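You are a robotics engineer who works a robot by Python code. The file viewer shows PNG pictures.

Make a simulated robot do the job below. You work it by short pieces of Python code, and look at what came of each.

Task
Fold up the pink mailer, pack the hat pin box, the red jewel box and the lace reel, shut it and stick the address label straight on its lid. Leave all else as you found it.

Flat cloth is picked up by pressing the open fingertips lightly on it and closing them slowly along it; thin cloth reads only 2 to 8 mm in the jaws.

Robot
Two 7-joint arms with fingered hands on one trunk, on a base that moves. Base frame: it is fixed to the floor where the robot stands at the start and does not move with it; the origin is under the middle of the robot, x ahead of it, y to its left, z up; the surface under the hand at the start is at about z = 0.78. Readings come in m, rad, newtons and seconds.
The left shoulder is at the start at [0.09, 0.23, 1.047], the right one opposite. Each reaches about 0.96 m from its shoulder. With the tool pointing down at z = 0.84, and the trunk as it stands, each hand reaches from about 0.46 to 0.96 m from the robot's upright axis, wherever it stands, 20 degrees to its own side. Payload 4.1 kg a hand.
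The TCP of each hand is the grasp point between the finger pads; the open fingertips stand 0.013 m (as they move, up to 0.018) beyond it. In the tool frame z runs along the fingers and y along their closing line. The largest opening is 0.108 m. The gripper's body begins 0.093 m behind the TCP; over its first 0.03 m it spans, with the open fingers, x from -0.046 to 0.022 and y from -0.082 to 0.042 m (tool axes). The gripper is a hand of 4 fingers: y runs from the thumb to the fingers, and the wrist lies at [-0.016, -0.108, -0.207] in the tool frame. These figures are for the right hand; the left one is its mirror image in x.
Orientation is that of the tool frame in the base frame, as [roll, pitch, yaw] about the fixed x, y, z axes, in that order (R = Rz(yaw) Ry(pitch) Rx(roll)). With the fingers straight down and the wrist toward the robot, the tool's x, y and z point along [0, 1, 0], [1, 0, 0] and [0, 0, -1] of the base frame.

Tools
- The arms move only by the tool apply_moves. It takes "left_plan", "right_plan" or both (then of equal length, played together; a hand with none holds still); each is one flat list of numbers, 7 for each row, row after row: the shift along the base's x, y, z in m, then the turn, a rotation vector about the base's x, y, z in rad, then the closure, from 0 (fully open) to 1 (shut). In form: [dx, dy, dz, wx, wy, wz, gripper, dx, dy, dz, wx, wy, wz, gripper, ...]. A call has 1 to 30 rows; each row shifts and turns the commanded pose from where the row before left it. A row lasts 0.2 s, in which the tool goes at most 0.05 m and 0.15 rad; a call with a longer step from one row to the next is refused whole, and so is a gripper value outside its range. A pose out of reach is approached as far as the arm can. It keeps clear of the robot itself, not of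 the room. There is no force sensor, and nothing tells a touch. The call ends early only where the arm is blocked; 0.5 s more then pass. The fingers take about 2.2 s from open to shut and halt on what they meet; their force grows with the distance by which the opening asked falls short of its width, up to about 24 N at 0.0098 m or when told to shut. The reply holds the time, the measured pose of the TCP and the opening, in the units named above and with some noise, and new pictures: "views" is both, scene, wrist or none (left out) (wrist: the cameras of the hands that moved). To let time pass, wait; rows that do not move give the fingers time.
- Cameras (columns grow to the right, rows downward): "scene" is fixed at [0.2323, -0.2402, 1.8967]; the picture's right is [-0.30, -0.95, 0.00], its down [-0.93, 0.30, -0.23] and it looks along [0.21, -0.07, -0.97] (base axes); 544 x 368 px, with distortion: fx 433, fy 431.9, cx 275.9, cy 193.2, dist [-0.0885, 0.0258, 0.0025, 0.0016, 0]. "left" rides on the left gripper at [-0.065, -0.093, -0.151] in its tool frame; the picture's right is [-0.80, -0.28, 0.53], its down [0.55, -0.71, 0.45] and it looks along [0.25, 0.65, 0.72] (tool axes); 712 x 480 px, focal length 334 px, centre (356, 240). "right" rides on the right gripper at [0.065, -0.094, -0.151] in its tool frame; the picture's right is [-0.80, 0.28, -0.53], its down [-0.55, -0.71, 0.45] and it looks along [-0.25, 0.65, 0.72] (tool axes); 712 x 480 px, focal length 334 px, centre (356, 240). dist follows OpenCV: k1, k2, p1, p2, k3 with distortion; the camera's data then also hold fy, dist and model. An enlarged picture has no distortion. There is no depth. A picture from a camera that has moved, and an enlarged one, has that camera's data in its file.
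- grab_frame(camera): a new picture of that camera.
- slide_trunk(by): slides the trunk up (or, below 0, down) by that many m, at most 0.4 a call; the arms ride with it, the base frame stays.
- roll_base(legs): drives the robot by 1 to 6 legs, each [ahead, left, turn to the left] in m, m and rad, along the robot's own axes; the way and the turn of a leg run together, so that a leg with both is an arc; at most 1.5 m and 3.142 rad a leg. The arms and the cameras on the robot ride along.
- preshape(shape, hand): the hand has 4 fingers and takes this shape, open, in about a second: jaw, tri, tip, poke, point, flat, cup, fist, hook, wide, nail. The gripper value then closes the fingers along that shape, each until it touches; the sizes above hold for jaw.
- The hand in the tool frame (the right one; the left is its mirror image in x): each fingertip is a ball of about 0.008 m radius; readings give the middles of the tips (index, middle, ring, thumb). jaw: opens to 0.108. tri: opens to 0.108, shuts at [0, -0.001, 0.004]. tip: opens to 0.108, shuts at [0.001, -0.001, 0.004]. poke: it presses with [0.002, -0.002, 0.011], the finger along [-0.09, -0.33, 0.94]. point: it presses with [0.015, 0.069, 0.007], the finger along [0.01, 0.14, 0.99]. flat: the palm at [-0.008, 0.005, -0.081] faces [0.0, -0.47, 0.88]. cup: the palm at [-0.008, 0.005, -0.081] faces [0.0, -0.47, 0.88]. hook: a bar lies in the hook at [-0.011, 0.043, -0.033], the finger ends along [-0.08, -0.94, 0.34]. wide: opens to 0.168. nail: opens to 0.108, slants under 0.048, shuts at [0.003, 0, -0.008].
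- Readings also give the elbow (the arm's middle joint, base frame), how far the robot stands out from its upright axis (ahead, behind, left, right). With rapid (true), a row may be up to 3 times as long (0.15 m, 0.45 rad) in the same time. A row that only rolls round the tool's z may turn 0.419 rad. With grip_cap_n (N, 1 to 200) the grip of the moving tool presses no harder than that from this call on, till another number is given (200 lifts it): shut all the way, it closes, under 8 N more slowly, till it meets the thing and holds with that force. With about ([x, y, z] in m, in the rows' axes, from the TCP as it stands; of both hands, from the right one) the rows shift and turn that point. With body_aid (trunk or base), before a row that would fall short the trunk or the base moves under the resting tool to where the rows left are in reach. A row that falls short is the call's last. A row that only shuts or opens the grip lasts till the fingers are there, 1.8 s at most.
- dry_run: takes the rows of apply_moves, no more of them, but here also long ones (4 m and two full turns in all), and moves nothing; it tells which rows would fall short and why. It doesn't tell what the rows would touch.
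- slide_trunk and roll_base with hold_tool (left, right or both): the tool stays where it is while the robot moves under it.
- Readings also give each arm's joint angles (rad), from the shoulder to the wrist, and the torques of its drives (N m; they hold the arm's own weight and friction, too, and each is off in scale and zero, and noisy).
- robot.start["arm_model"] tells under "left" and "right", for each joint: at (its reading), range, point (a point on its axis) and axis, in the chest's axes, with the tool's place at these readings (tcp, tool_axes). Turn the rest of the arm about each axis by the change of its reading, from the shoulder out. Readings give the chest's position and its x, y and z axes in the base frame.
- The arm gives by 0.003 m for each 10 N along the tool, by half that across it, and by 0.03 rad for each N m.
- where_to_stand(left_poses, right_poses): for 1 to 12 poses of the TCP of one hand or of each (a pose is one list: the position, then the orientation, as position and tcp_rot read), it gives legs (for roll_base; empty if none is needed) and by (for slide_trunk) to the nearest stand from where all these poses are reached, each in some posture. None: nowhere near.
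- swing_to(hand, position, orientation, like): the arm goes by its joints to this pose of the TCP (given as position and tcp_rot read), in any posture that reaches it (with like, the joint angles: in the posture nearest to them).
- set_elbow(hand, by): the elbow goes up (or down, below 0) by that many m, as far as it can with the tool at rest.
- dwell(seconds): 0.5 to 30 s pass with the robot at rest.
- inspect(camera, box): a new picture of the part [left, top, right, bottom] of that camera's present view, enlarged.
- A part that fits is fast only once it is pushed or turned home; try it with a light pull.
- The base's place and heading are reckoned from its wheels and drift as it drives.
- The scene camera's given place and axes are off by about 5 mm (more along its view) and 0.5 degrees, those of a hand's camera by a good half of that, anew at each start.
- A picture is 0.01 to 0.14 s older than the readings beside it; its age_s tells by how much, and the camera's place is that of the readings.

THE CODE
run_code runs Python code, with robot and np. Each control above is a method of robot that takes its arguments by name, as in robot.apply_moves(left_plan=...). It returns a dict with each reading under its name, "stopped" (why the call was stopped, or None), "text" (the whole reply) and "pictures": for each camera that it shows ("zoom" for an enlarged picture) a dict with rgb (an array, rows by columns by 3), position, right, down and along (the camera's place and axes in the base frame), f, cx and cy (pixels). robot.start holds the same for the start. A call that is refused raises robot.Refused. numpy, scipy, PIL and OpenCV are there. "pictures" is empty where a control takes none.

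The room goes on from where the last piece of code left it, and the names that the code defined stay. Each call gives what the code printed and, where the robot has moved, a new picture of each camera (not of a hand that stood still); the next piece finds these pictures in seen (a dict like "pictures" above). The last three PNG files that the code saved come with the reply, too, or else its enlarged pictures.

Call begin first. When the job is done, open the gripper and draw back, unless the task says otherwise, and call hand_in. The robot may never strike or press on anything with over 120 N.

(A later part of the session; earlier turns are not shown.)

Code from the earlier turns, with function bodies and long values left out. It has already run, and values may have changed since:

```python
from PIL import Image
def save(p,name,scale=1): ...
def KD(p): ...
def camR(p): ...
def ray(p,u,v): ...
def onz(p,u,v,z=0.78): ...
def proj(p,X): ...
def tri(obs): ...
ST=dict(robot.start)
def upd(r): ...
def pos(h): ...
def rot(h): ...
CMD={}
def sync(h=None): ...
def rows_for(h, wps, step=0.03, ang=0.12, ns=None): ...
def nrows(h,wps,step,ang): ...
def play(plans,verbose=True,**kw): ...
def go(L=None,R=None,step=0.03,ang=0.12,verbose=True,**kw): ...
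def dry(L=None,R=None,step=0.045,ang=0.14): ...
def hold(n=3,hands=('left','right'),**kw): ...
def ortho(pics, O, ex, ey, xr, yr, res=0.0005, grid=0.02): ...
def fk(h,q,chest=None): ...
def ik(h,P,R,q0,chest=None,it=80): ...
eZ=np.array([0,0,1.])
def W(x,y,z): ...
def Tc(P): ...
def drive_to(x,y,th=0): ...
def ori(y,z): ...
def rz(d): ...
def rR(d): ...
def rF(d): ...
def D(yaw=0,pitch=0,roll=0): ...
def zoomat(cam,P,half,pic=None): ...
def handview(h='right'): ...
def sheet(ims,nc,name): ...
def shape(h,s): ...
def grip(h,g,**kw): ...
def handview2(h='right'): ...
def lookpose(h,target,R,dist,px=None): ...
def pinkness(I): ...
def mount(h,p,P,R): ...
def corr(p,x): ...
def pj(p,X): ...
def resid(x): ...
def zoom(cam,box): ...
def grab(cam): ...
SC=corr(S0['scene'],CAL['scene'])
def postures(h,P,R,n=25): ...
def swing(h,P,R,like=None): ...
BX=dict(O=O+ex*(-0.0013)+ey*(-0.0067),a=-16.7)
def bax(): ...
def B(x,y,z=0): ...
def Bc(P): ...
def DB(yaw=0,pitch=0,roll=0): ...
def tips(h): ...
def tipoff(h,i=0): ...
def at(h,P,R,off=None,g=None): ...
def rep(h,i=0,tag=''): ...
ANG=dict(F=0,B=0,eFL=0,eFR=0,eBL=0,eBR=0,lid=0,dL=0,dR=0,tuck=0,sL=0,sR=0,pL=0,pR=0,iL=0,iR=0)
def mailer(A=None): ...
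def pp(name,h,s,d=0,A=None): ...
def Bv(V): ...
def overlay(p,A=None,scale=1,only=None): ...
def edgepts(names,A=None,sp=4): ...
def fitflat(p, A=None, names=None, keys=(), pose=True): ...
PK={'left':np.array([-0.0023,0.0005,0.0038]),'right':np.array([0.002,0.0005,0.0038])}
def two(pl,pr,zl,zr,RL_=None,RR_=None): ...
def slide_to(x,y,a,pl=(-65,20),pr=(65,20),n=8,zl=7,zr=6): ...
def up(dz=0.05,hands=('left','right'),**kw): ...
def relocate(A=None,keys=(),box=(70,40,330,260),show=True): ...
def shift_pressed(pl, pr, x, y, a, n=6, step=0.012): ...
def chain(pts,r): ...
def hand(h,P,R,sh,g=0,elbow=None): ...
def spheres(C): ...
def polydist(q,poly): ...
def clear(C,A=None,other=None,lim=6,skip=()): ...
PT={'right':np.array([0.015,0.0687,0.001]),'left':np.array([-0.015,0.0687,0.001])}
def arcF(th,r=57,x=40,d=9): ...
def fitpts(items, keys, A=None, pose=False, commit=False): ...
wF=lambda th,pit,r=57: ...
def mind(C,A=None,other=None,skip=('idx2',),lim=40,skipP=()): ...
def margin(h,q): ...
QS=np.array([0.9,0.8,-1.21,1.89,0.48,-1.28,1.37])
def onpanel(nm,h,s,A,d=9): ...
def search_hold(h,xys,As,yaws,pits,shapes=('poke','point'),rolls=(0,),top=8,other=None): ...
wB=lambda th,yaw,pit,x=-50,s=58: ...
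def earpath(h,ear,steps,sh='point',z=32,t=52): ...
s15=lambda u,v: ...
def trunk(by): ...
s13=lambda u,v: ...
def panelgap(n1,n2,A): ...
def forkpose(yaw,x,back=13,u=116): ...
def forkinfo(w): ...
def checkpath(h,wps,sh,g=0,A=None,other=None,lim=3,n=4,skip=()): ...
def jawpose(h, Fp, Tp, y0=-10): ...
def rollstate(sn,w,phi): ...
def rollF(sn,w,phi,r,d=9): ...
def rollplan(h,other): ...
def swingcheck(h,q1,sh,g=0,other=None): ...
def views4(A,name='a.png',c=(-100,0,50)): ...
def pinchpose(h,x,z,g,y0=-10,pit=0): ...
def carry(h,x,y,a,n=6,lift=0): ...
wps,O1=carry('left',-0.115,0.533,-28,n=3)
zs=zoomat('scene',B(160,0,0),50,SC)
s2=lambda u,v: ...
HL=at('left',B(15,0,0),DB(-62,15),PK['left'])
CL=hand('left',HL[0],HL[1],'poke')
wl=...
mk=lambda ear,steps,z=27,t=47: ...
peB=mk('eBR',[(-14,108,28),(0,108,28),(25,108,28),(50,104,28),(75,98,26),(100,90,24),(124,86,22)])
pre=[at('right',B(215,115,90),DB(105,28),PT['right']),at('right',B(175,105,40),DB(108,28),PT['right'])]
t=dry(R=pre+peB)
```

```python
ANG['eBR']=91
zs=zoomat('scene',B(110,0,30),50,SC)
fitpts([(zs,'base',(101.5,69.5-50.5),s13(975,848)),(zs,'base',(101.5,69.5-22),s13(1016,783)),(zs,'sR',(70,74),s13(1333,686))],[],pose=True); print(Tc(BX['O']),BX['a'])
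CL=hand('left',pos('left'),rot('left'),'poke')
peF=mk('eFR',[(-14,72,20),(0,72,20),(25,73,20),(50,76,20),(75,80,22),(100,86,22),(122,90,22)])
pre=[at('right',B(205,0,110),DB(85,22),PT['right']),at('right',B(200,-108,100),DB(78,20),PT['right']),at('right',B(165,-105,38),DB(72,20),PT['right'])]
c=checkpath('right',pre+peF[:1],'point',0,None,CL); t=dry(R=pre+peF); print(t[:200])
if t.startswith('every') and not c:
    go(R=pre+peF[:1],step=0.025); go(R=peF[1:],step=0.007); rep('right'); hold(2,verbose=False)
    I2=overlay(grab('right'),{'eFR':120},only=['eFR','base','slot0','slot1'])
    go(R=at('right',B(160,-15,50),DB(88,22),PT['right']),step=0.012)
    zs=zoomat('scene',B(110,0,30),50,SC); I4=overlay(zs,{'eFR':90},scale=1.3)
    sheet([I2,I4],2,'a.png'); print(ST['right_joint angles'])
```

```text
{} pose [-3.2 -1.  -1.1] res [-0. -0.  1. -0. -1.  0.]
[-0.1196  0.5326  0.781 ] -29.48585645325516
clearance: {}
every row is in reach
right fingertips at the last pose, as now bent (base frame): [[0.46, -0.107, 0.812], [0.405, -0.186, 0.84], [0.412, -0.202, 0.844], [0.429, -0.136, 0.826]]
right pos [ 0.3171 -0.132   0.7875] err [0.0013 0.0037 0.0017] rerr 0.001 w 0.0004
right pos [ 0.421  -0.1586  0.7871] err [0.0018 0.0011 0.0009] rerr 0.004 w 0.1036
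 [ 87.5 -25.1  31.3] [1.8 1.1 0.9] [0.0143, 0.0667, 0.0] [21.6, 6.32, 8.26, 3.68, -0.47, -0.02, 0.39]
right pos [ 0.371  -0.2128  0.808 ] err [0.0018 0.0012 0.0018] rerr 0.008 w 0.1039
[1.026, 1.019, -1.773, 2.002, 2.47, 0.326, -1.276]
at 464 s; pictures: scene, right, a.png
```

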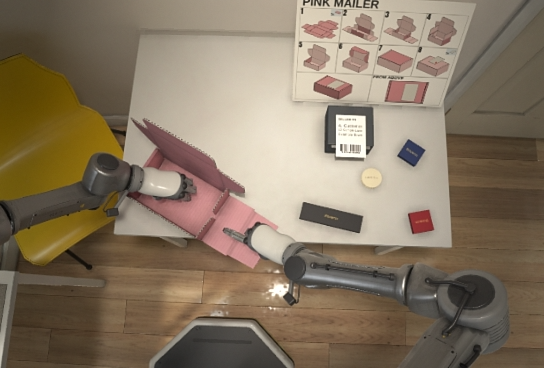

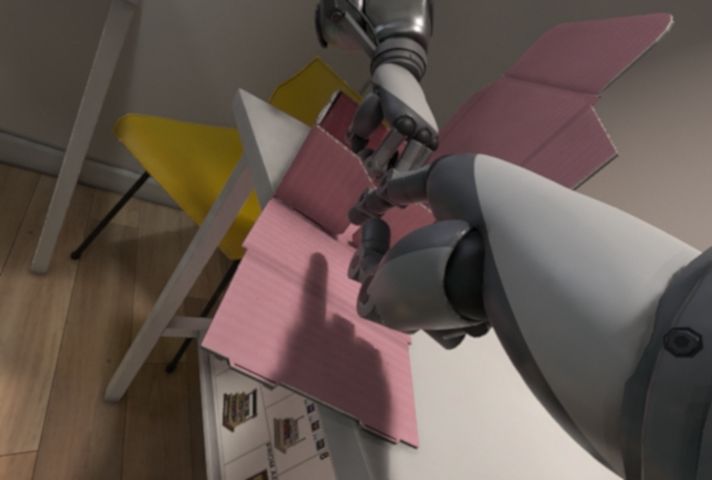

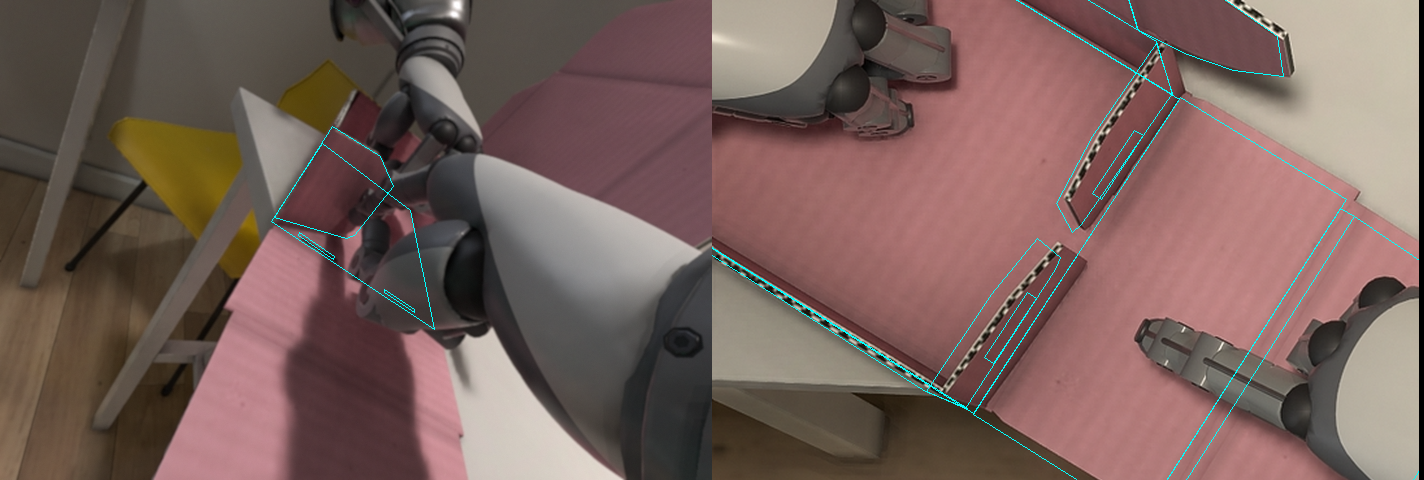

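```python
ANG['eFR']=88
fitpts([(zs,'sR',(70,74),s13(1360,191+480)),(zs,'sR',(70,0),s13(1188,93+480)),(zs,'F',(104.5,72),s13(943,392+480))],[],pose=True); print(Tc(BX['O']),BX['a'])
up(0.018,('left',))
HL=at('left',B(-35,-5,0),DB(-68,8),PK['left']); CL=hand('left',HL[0],HL[1],'poke'); print(clear(CL,skip=('idx2','idx1'),lim=10))
go(L=at('left',B(-35,-5,24),DB(-68,8),PK['left']),step=0.015); go(L=HL,step=0.006); rep('left')
ps=[at('right',onpanel('sR',y,59,{'sR':th}),DB(yaw,pit),PT['right']) for th,yaw,pit,y in ((-16,38,50,-56),(0,38,50,-56),(20,46,48,-54),(40,58,42,-48),(60,68,35,-42),(78,76,30,-36),(91,82,26,-34))]
pre=[at('right',B(215,-60,90),DB(80,30),PT['right']),at('right',B(215,-110,70),DB(60,42),PT['right']),at('right',B(188,-105,20),DB(42,50),PT['right']),at('right',B(182,-95,-24),DB(38,50),PT['right'])]
c=checkpath('right',pre+ps[:1],'point',0,None,CL); t=dry(R=pre+ps); print(t[:300])
q=QS
for w in pre+ps: q,e,_=ik('right',w[0],w[1],q); print(np.round(q,2),round(float(e),3))
```

```text
{} pose [ 3.6 -1.3  1.4] res [-2. -0.  1.  1.  1. -0.]
[-0.116   0.5313  0.781 ] -28.100916406411972
{'thumb0-eFL': 3, 'thumb0-sL': 8, 'thumb0-pL': 8, 'thumb1-iL': 9, 'thumb0-iL': 2}
left pos [ 0.5635 -0.0463  0.8088] err [-0.0006 -0.0006  0.0001] rerr 0.006 w 0.0002
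left pos [ 0.5618 -0.0486  0.7945] err [-0.0023 -0.0029  0.0098] rerr 0.008 w 0.0002
 [-33.7  -5.3  10.3] [-2.3 -2.9  9.8] [-0.0022, -0.002, 0.003] [12.04, 6.2, 0.61, -2.85, -0.54, -2.46, -0.5]
clearance: {}
every row is in reach
right fingertips at the last pose, as now bent (base frame): [[0.431, -0.124, 0.843], [0.367, -0.198, 0.864], [0.371, -0.215, 0.868], [0.398, -0.151, 0.854]]
[ 0.01  0.99 -0.91  1.97 -0.61 -0.    1.21] 0.0
[-0.53  0.35 -0.52  1.91 -0.76  0.14  0.79] 0.0
[-0.6   0.   -0.54  1.78  0.24  0.28 -0.46] 0.0
[-0.43  0.18 -0.7   1.72  1.01  0.5  -1.05] 0.0
[-0.24  0.29 -0.81  1.71  1.36  0.62 -1.24] 0.0
[-0.22  0.36 -0.85  1.79  1.48  0.67 -1.32] 0.0
[-0.17  0.5  -0.85  1.91  1.69  0.55 -1.43] 0.0
[ 0.22  0.81 -1.2   2.03  2.07  0.7  -1.43] 0.0
[ 0.65  0.93 -1.56  2.08  2.3   0.75 -1.33] 0.0
[ 0.93  0.94 -1.77  2.07  2.4   0.67 -1.23] 0.0
[ 1.12  0.9  -1.91  2.04  2.43  0.59 -1.15] 0.0
at 468 s; pictures: scene, left
```

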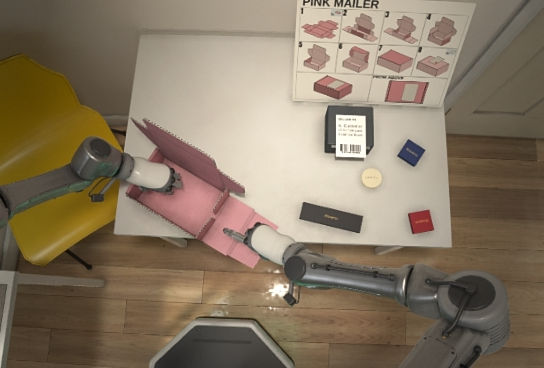

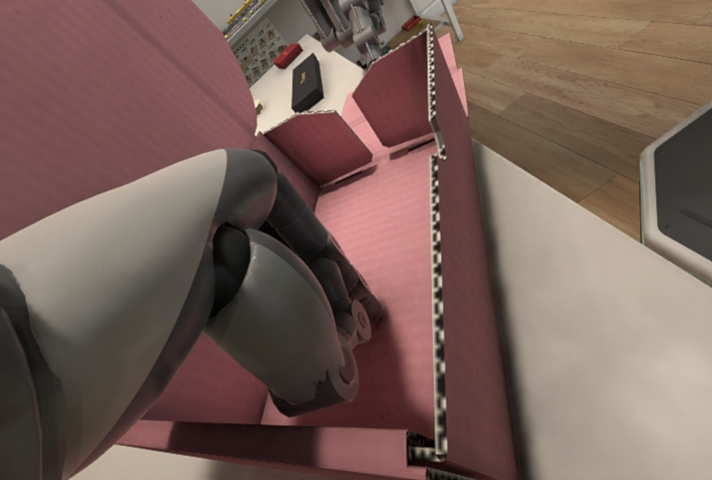

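```python
go(R=pre,step=0.025); go(R=ps[:1],step=0.01); go(R=ps[1:],step=0.007); rep('right')
I1=overlay(grab('right'),{'sR':88},only=['sR','iR','base','F']); I2=overlay(zoomat('scene',B(100,0,50),50,SC),{'sR':88},scale=1.3)
go(R=[ps[5],ps[4],ps[3],at('right',B(255,-50,85),DB(75,42),PT['right'])],step=0.012,verbose=False); shape('right','jaw')
sheet([I1,I2],2,'a.png'); print(ST['right_joint angles'])
rp=rollplan('right',CL); print(dry(R=rp)[:300])
```

```text
right pos [ 0.2961 -0.129   0.7062] err [0.003  0.0014 0.0012] rerr 0.003 w 0.1039
right pos [ 0.3357 -0.1434  0.7066] err [0.0014 0.0025 0.0013] rerr 0.004 w 0.1039
right pos [ 0.388  -0.1723  0.8139] err [ 0.001  -0.0007  0.0018] rerr 0.012 w 0.1039
 [117.8 -34.1  61.3] [ 1.  -0.7  1.8] [0.0154, 0.066, 0.0011] [20.44, 5.32, 8.93, 4.37, -0.61, -0.12, 0.43]
[0.443, 1.204, -1.525, 2.171, 1.655, 0.634, -0.887]
50 0 [193.  89.] [241.  27.] pit 52 g 0.42 0.68 0.0 {'ring1-iR': -4, 'mid1-iR': -5, 'idx1-iR': 0}
62 10 [166. 109.] [214.  48.] pit 52 g 0.42 0.64 0.0 {'ring1-iR': 2, 'mid1-iR': 0, 'idx1-iR': 3}
76 25 [126. 122.] [174.  60.] pit 52 g 0.42 0.64 0.0 {}
88 42 [ 88. 119.] [132  52] pit 57 g 0.4 0.77 0.0 {}
90 62 [ 72. 108.] [119  53] pit 49 g 0.47 0.72 0.0 {}
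90 85 [62. 92.] [117  53] pit 36 g 0.52 0.64 0.0 {}
90 108 [61. 75.] [116.  53.] pit 21 g 0.59 0.61 0.0 {}
90 130 [66. 60.] [116.  52.] pit 9 g 0.67 0.63 0.0 {}
90 148 [74. 50.] [116.  48.] pit 3 g 0.75 0.64 0.0 {'thumb1-sR': 4}
90 162 [82. 45.] [116.  44.] pit 1 g 0.82 0.65 0.0 {'thumb1-sR': 4}
90 172 [88. 41.] [116.  41.] pit 0 g 0.87 0.65 0.0 {}
90 180 [92. 39.] [116.  39.] pit 0 g 0.92 0.65 0.0 {}
every row is in reach
right fingertips at the last pose, as now bent (base frame): [[0.493, -0.089, 0.82], [0.506, -0.103, 0.821], [0.513, -0.121, 0.823], [0.419, -0.177, 0.821]]
at 483 s; pictures: scene, right, a.png
```

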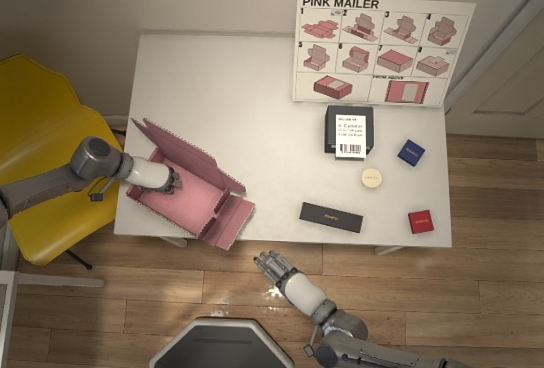

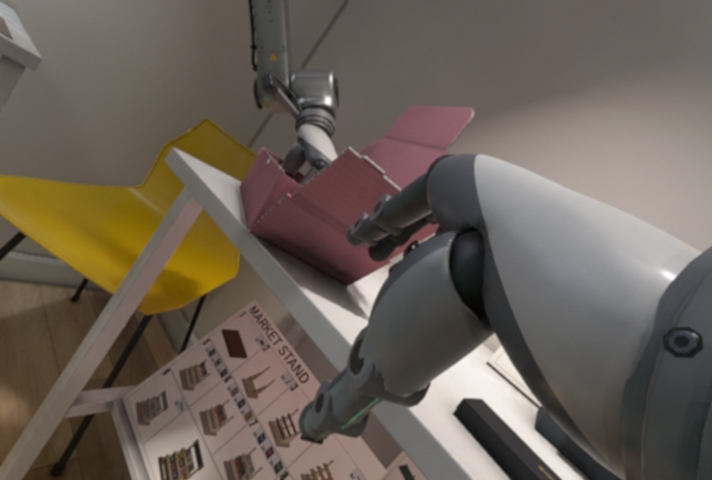

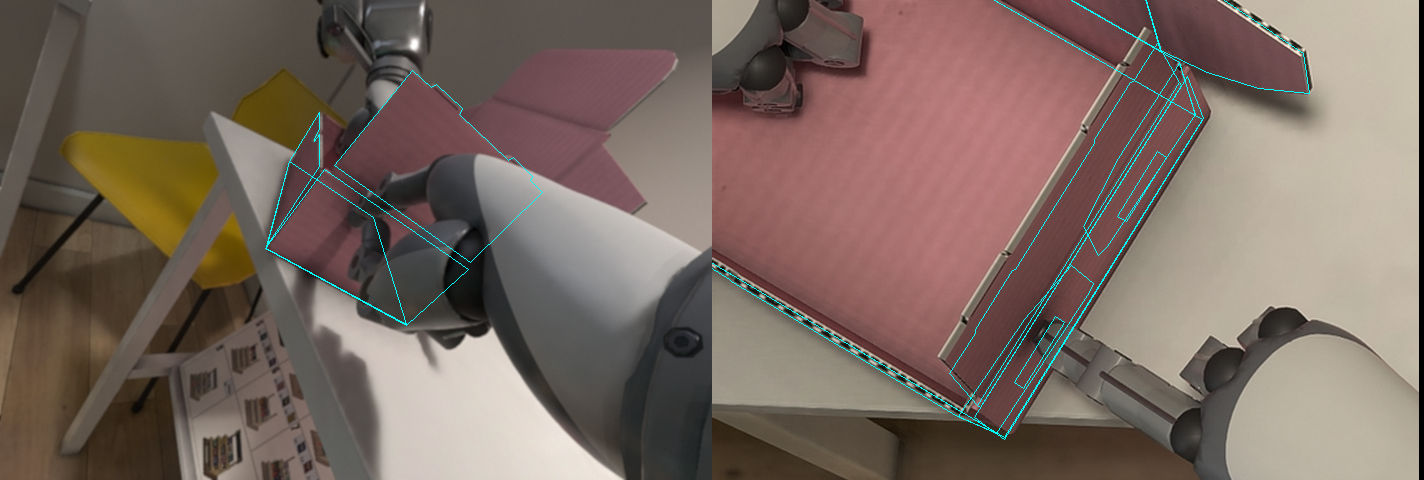

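```python
rp[3]=(rp[3][0],rp[3][1],rp[2][2])
grip('right',0.42)
pre=[(rp[0][0]+bax()[0]*0.04+eZ*0.01,rp[0][1],rp[0][2])]
c=checkpath('right',pre,'jaw',0.42,{'sR':55},CL)
if not c:
    go(R=pre,step=0.02); go(R=rp[:4],step=0.008); go(R=rp[4:7],step=0.006,ang=0.08); rep('right',1); rep('right',3)
    I1=overlay(zoomat('scene',B(90,0,50),50,SC),rollstate('R',90,108),scale=1.3,only=['sR','iR','base','F','B']); I2=Image.fromarray(grab('left')['rgb'])
    sheet([I2,I1],2,'a.png')
```

```text
clearance: {}
right pos [ 0.341  -0.2372  0.8537] err [0.0017 0.0011 0.0027] rerr 0.004 w 0.0621
right pos [ 0.449  -0.1394  0.8707] err [0.0005 0.001  0.0027] rerr 0.009 w 0.062
right pos [ 0.466  -0.1223  0.8502] err [0.0006 0.0029 0.0026] rerr 0.008 w 0.0483
 [56.9 -1.  77.7] [0.6 2.9 2.6] [-0.0109, 0.0314, 0.0033] [23.26, 3.45, 8.79, 1.95, -0.57, -0.07, 0.38]
 [115.2  -8.6  55.8] [0.6 2.9 2.6] [-0.003, -0.0308, 0.0023] [23.26, 3.45, 8.79, 1.95, -0.57, -0.07, 0.38]
at 493 s; pictures: scene, right, a.png
```

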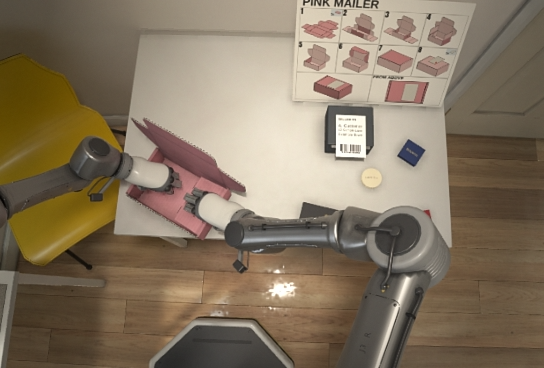

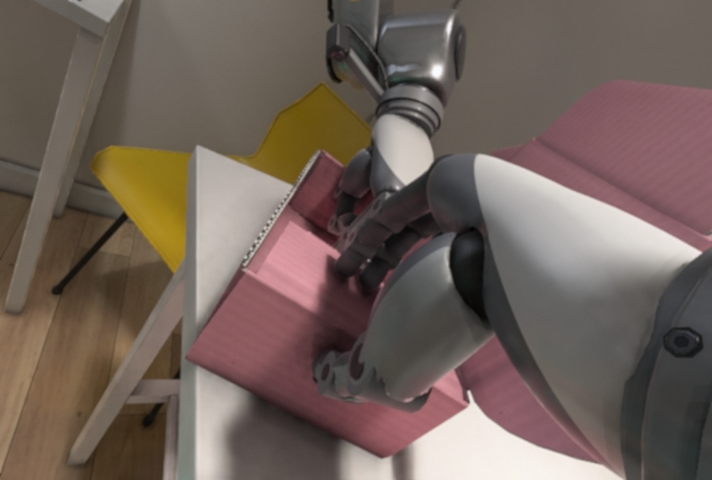

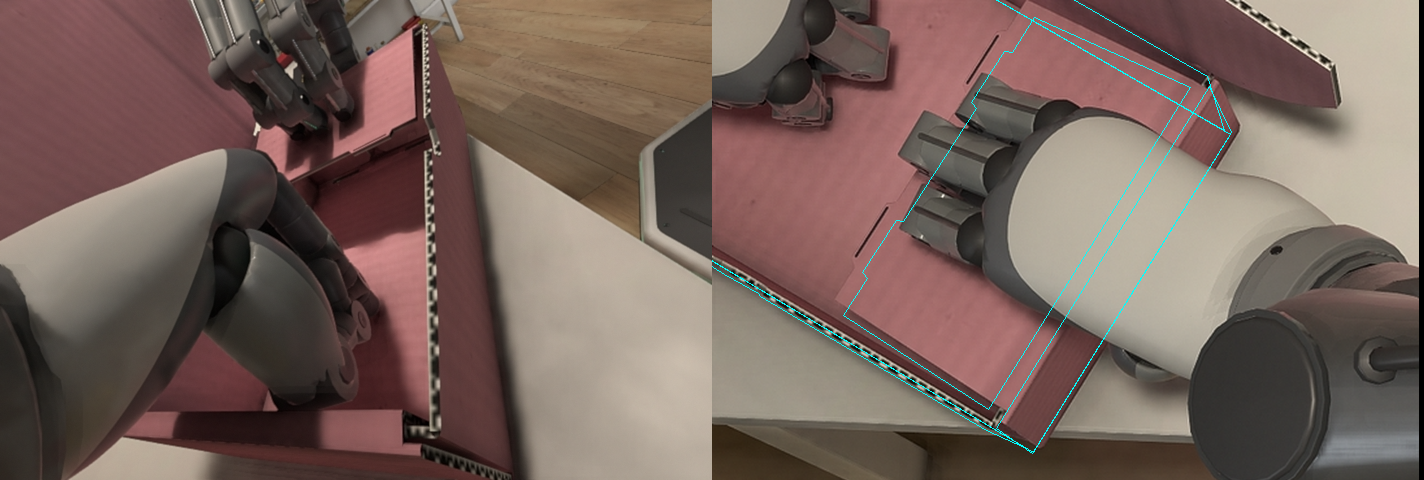

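```python
go(R=rp[7:11],step=0.005,ang=0.07); hold(3,('right',),verbose=False); print(ST['right_grip_width'])
go(R=[pinchpose('right',99,37,0.78)],step=0.003); hold(3,('right',),verbose=False)
go(R=[pinchpose('right',96,27,0.70),pinchpose('right',95,11,0.70)],step=0.004); rep('right',1); rep('right',3)
go(R=[pinchpose('right',98,11,0.85),pinchpose('right',101,11,1.0)],step=0.002,verbose=False); hold(5,('right',),verbose=False)
def span(h): t=Bc(tips(h)); return round(float(abs(t[3,0]-t[1,0])),1),t[[1,3]].tolist()
print(ST['right_grip_width'],span('right'))
for k in range(2):
    grip('right',0.76); grip('right',1.0,grip_cap_n=200); hold(4,('right',),verbose=False); print(ST['right_grip_width'],span('right'))
    if span('right')[0]<22: break
save(zoomat('left',B(97,0,10),80),'a.png',1.4)
```

```text
right pos [ 0.4592 -0.1299  0.8271] err [0.003  0.0035 0.002 ] rerr 0.011 w 0.0308
0.0221
right pos [ 0.4608 -0.1287  0.8219] err [0.0023 0.0027 0.0009] rerr 0.002 w 0.0245
right pos [ 0.4635 -0.127   0.798 ] err [0.002  0.0017 0.003 ] rerr 0.003 w 0.0343
 [68.6  0.7 13.3] [2.  1.7 3. ] [-0.0106, 0.0238, 0.0038] [24.06, 6.07, 4.75, -0.98, -0.51, 0.5, 0.32]
 [116.4  -9.   14.2] [2.  1.7 3. ] [-0.0009, -0.024, 0.0028] [24.06, 6.07, 4.75, -0.98, -0.51, 0.5, 0.32]
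0.0175 (27.3, [[88.2, -0.6, 13.1], [115.5, -9.4, 13.5]])
0.0066 (20.0, [[93.2, 0.9, 12.0], [113.2, -9.6, 13.8]])
at 509 s; pictures: scene, right, a.png
```

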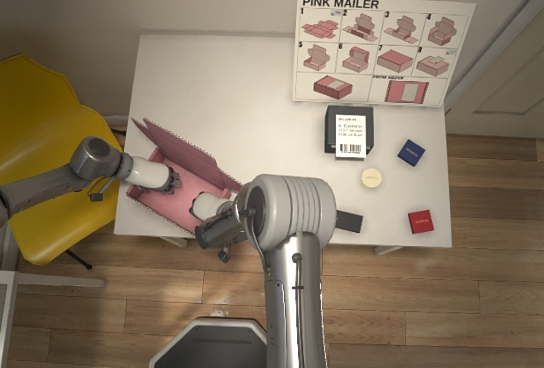

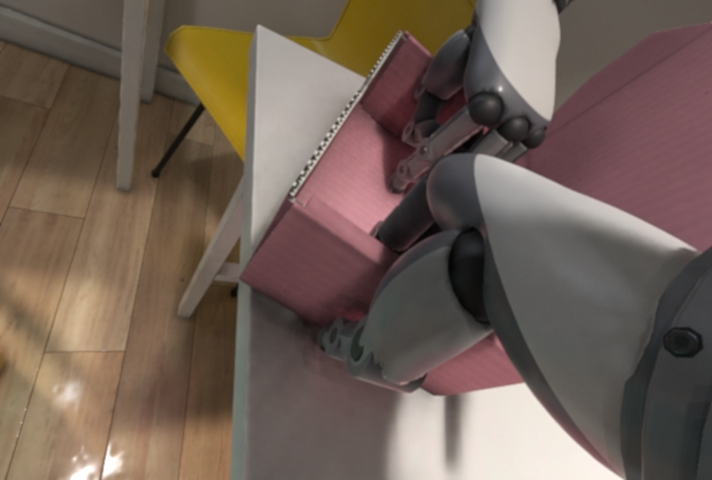

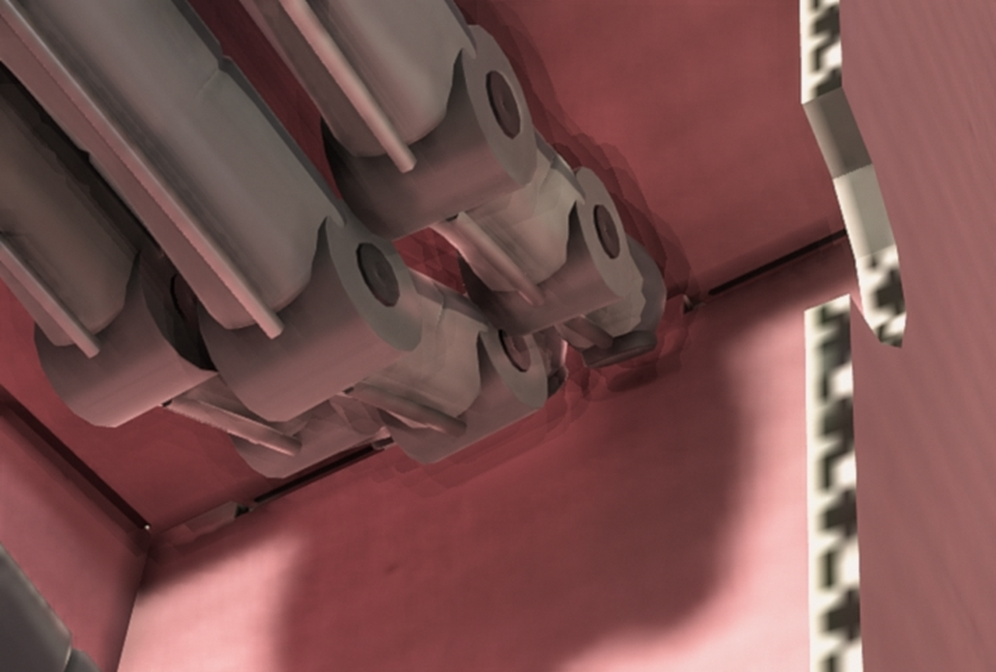

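```python
grip('right',0.78); grip('right',1.0); hold(4,('right',),verbose=False); print(ST['right_grip_width'],span('right'))
grip('right',0.7)
go(R=[pinchpose('right',102,60,0.7),pinchpose('right',104,110,0.7),pinchpose('right',220,170,0.7,-10,15)],step=0.012)
go(L=[at('left',B(-30,-5,40),DB(-68,8),PK['left']),at('left',B(-25,20,95),DB(-72,15),PK['left'])],step=0.015)
save(zoomat('left',B(100,0,10),75),'a.png',1.5)
go(L=[at('left',B(-60,0,150),DB(-68,15),PK['left']),at('left',B(-220,-20,170),DB(-55,15),PK['left'])],R=[(None,None),(W(0.33,0.42,1.0),D(45,10))],step=0.03)
ANG.update(sR=90,pR=90,iR=90,eFR=90,eBR=90,eFL=90,eBL=90,sL=90)
zs=zoomat('scene',B(0,0,40),70,SC); save(zs,'b.png',2)
```

```text
0.0035 (20.0, [[94.5, -0.3, 11.4], [114.5, -9.8, 12.2]])
right pos [ 0.3702 -0.2115  0.9543] err [0.0023 0.0012 0.0004] rerr 0.005 w 0.0327
left pos [ 0.5726 -0.0711  0.8805] err [-0.001  -0.0003  0.001 ] rerr 0.006 w 0.0002
left pos [0.6913 0.0893 0.9558] err [-0.0006 -0.0007  0.0013] rerr 0.007 w 0.0002
right pos [ 0.2839 -0.4528  1.0004] err [0.0021 0.0009 0.0004] rerr 0.004 w 0.0327
at 526 s; pictures: scene, right, left, a.png, b.png
```

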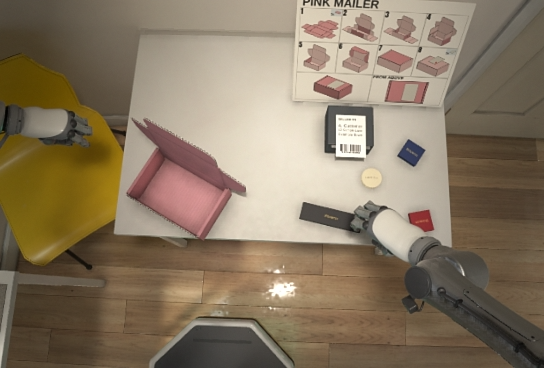

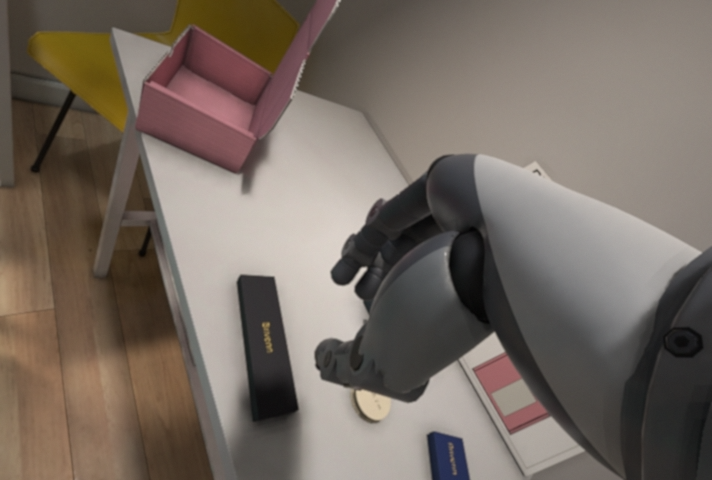

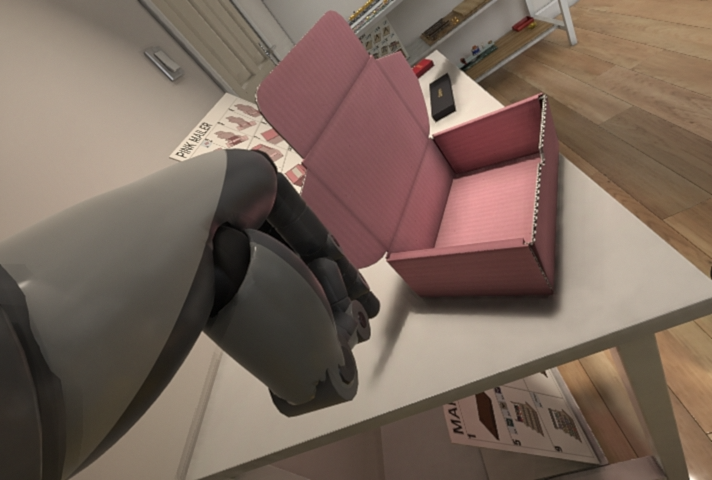

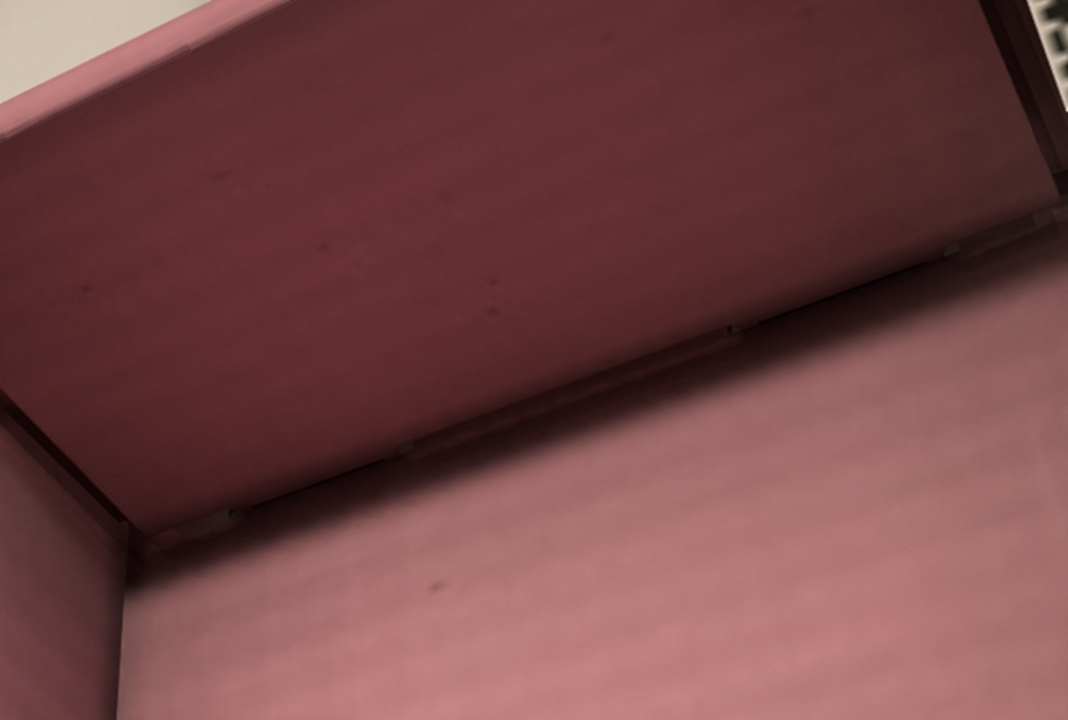

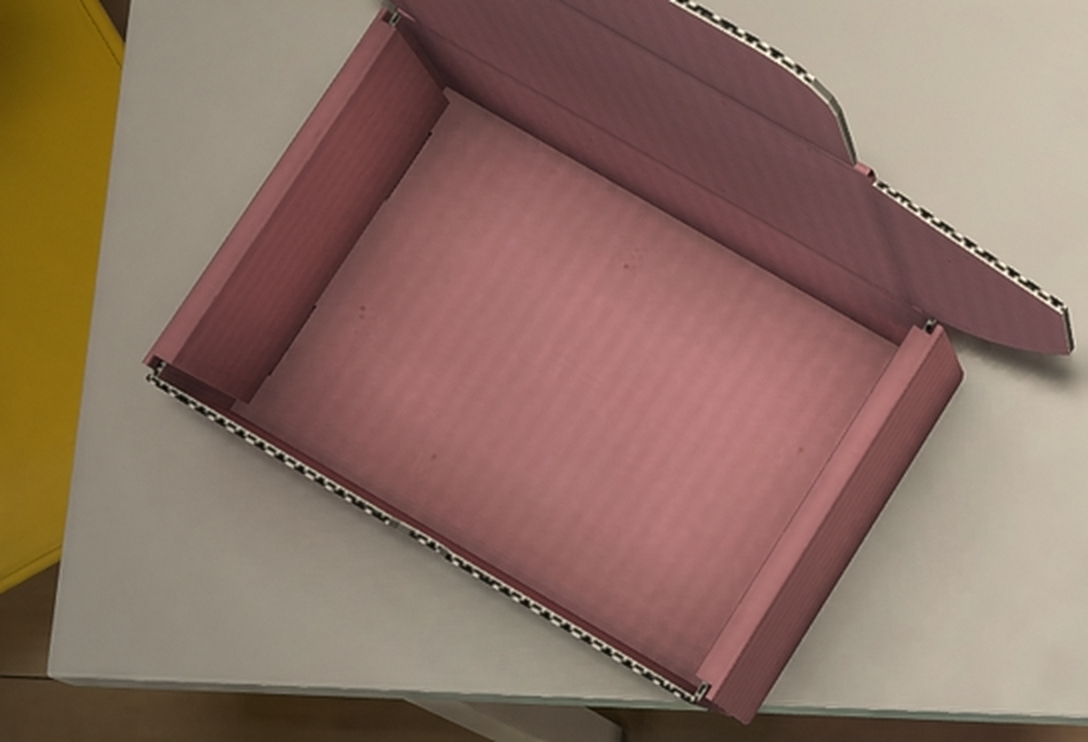

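```python
def rimfit(p,pts,sc=2):
    # pts: picked top corners of the front wall (left,right) and the back wall (left,right)
    it=[(p,nm,(x,72),np.array([(u+0.5)/sc-0.5,(v+0.5)/sc-0.5])) for (nm,x),uv in zip((('F',-104.5),('F',104.5),('B',-104.5),('B',104.5)),pts) if uv is not None for u,v in [uv]]
    fitpts(it,[],pose=True); print(Tc(BX['O']),BX['a'])
fitpts([(zs,'F',(-104.5,72),s2(150,377)),(zs,'F',(104.5,72),s2(703,700)),(zs,'B',(104.5,72),s2(933,318)),(zs,'sR',(-70,0),s2(746,722)),(zs,'sR',(70,0),s2(961,374)),(zs,'base',(-100,139),s2(447,90))],['F','B'],pose=True,commit=True); print(Tc(BX['O']),BX['a'])
go(R=[pinchpose('right',200,170,0.7,-10,15),pinchpose('right',104.5,110,0.7,pit=5),pinchpose('right',104.5,48,0.7,pit=3)],step=0.02); grip('right',1.0); print(span('right'))
wps,O1=carry('right',-0.06,0.585,2)
t=dry(R=wps); print(t[:250])
if t.startswith('every'):
    go(R=wps,step=0.012,ang=0.07); BX['O']=O1; BX['a']=0
    grip('right',0.7); up(0.09,('right',),step=0.015); print(ST['right_joint angles'])
    go(R=(W(0.33,0.50,1.0),D(20,10)),step=0.04)
    relocate(box=(110,70,310,240))
```

```text
{'F': 88.6, 'B': 88.6} pose [2.  1.4 0.8] res [ 1.  2. -2. -2. -2. -1.  0.  1. -1. -1.  4.  2.]
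[-0.114   0.5327  0.781 ] -27.33095512121692
right pos [ 0.4567 -0.1368  0.8318] err [ 0.0009  0.0019 -0.0002] rerr 0.004 w 0.0327
(20.4, [[93.8, -1.6, 46.6], [114.2, -10.9, 47.0]])
every row is in reach
right fingertips at the last pose, as now bent (base frame): [[0.525, -0.228, 0.828], [0.541, -0.234, 0.829], [0.559, -0.241, 0.833], [0.527, -0.25, 0.829]]
right pos [ 0.5311 -0.2392  0.8319] err [ 0.0027  0.0009 -0.0001] rerr 0.004 w 0.0002
[1.398, 0.801, -1.623, 1.478, 2.26, -0.695, -1.063]
right pos [ 0.3572 -0.4803  1.0003] err [0.0002 0.0008 0.0003] rerr 0.004 w 0.0325
box at [-0.0594  0.5894  0.781 ] 0.96 {}
at 545 s; pictures: scene, right, a.png
```

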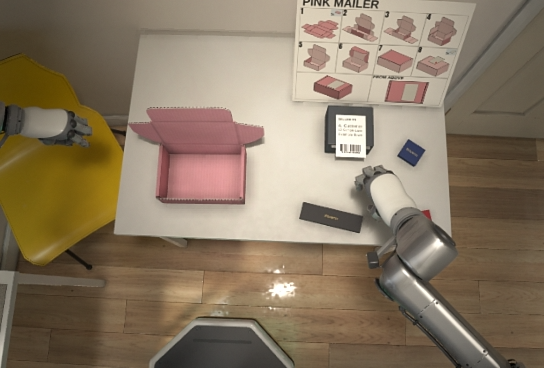

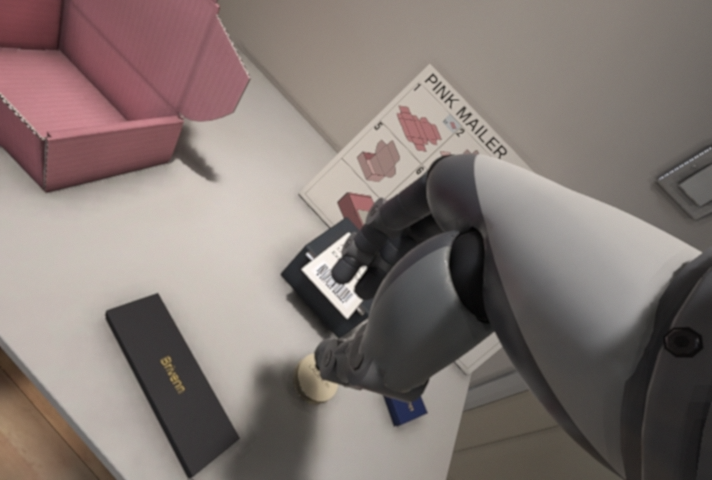

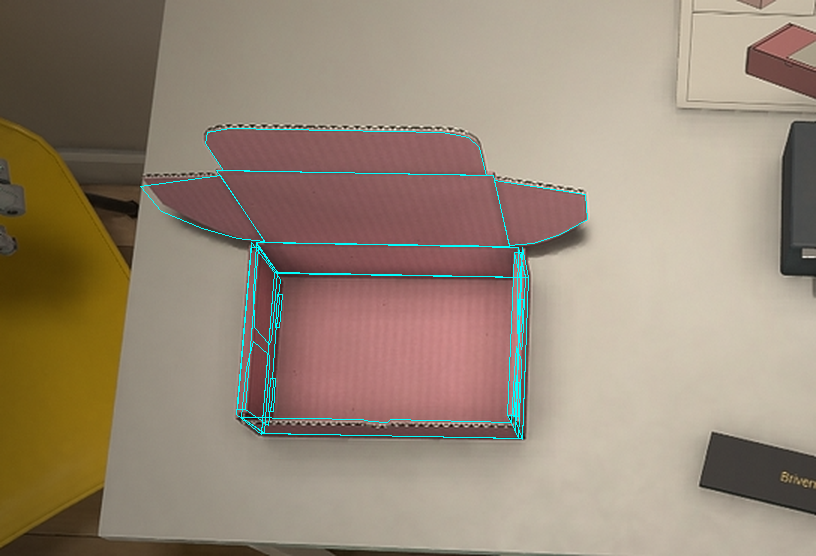

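```python
R_=DB(-70,-5); P_=lookpose('left',B(100,0,5),R_,0.33,(500,270)); print(Bc(P_))
w=(P_,R_,None); wl=[at('left',B(-150,-10,190),DB(-65,5),PK['left']),w]; c=checkpath('left',wl,'poke'); t=dry(L=wl); print(t[:100])
if t.startswith('every') and not c:
    go(L=wl); z_=zoomat('left',B(100,0,5),85)
    im=np.clip(z_['rgb'].astype(float)*1.6,0,255).astype('uint8'); Image.fromarray(im).resize((1068,720)).save('a.png')
    go(L=[wl[0],(W(-0.36,0.52,1.0),D(-45,10))])
shape('right','jaw')
R_=D(15,25); P_=lookpose('right',W(0.38,0.55,0.79),R_,0.40,(200,270)); print(Tc(P_)); print(dry(R=(P_,R_))[:100]); go(R=(P_,R_)); robot.dwell(seconds=0.5)
pI=grab('right'); save(pI,'b.png',1.6)
```

```text
[ 40.7  62.2 155.9]
clearance: {(1, 'ring1-lid'): -9, (1, 'ring0-lid'): -3, (1, 'ring1-tuck'): -4, (1, 'ring0-tuck'): -3, (1, 'palm-tuck'): -19, (1, 'mid0-lid'): -1, (1, 'ring2-lid'): -5, (1, 'mid1-lid'): -9, (1, 'mid0-tuck'): -1, (1, 'ring2-tuck'): -4, (1, 'idx0-lid'): -1, (1, 'mid2-lid'): -8, (1, 'idx2-lid'): 2, (1, 'idx1-lid'): -1, (1, 'idx0-tuck'): -2, (1, 'mid2-tuck'): -3}
every row is in reach
left fingertips at the last pose, as now bent (base frame): [[0.617, -0.205, 0
[0.5084 0.4254 0.953 ]
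every row is in reach
right fingertips at the last pose, as now bent (base frame): [[0.281, -0.617, 
right pos [ 0.2277 -0.6217  0.9544] err [0.0019 0.0015 0.0014] rerr 0.005 w 0.1056
at 549 s; pictures: scene, right, b.png
```

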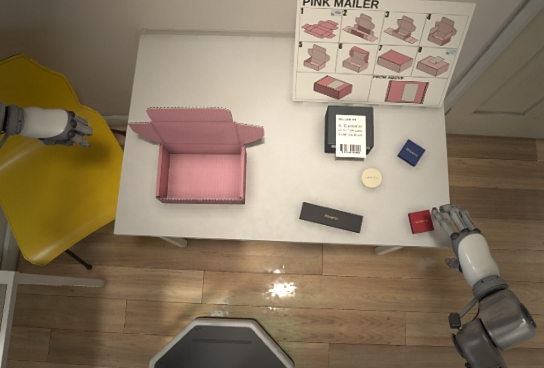

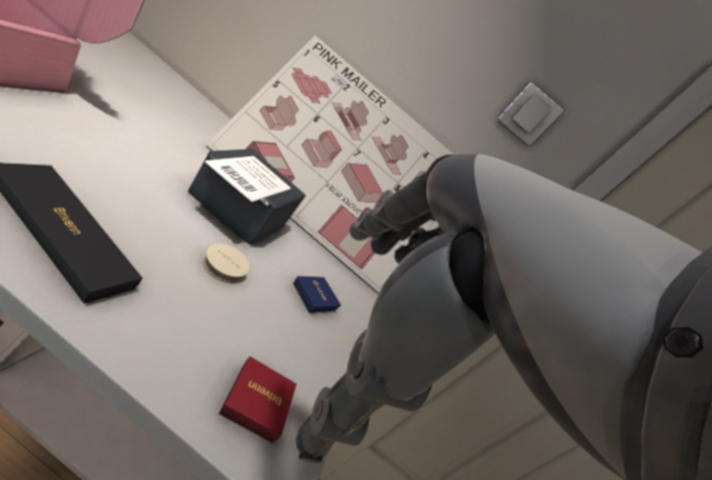

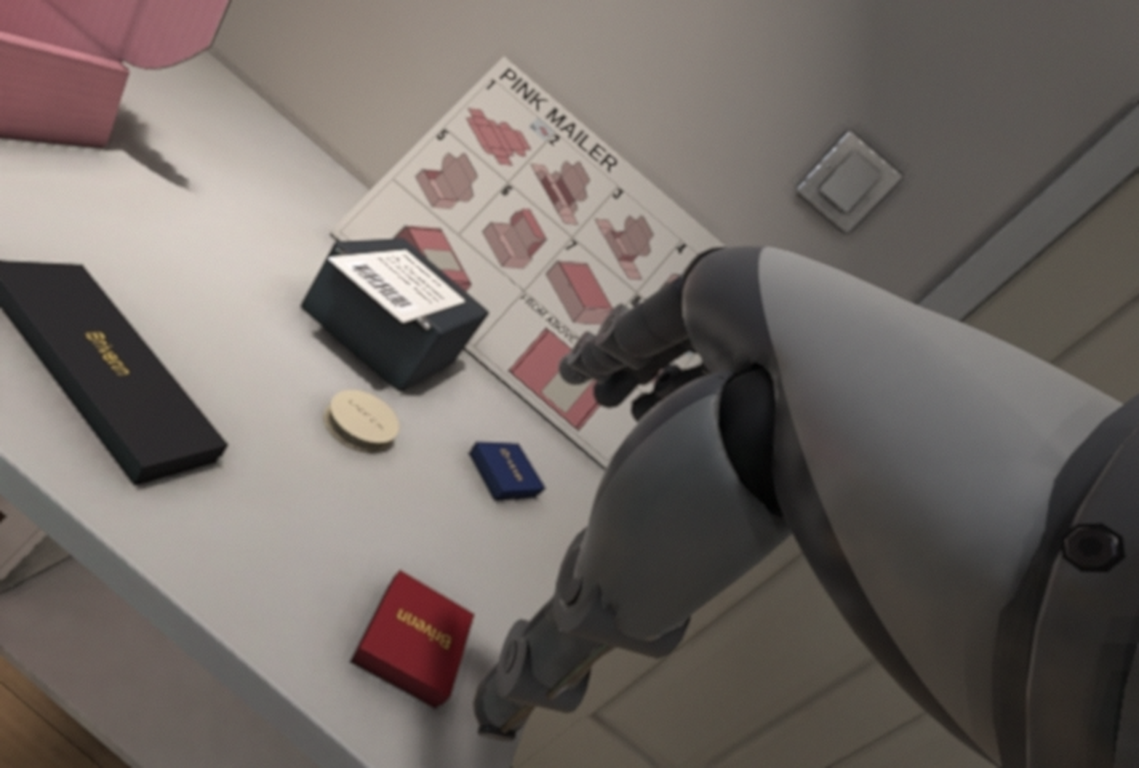

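```python
zA=zoom('right',[0,140,320,356]); zB=zoom('right',[180,330,340,450]); zS1=zoom('scene',[295,160,445,250])
save(zA,'a.png',1.6); sheet([Image.fromarray(zB['rgb']),Image.fromarray(zS1['rgb']).resize((712,486))],2,'b.png'); print(zS1['rgb'].shape)
R_=DB(-60,-5); w=at('left',B(25,-10,130),R_,PK['left']); wl=[at('left',B(-150,-20,170),DB(-60,5),PK['left']),w]; c=checkpath('left',wl,'poke'); t=dry(L=wl); print(t[:100])
if t.startswith('every') and not c:
    go(L=wl); z_=zoomat('left',B(100,0,5),85)
    im=np.clip(z_['rgb'].astype(float)*1.6,0,255).astype('uint8'); Image.fromarray(im).resize((1068,720)).save('c.png')
    go(L=[wl[0],(W(-0.36,0.52,1.0),D(-45,10))])
```

```text
(371, 544, 3)
clearance: {}
every row is in reach
left fingertips at the last pose, as now bent (base frame): [[0.556, -0.166, 0
left pos [ 0.5585 -0.1654  0.9152] err [-0.0003  0.0001  0.0004] rerr 0.003 w 0.0002
left pos [0.6099 0.1602 1.0008] err [-0.0019 -0.0002  0.0008] rerr 0.002 w 0.0002
at 556 s; pictures: scene, left, a.png, b.png, c.png
```

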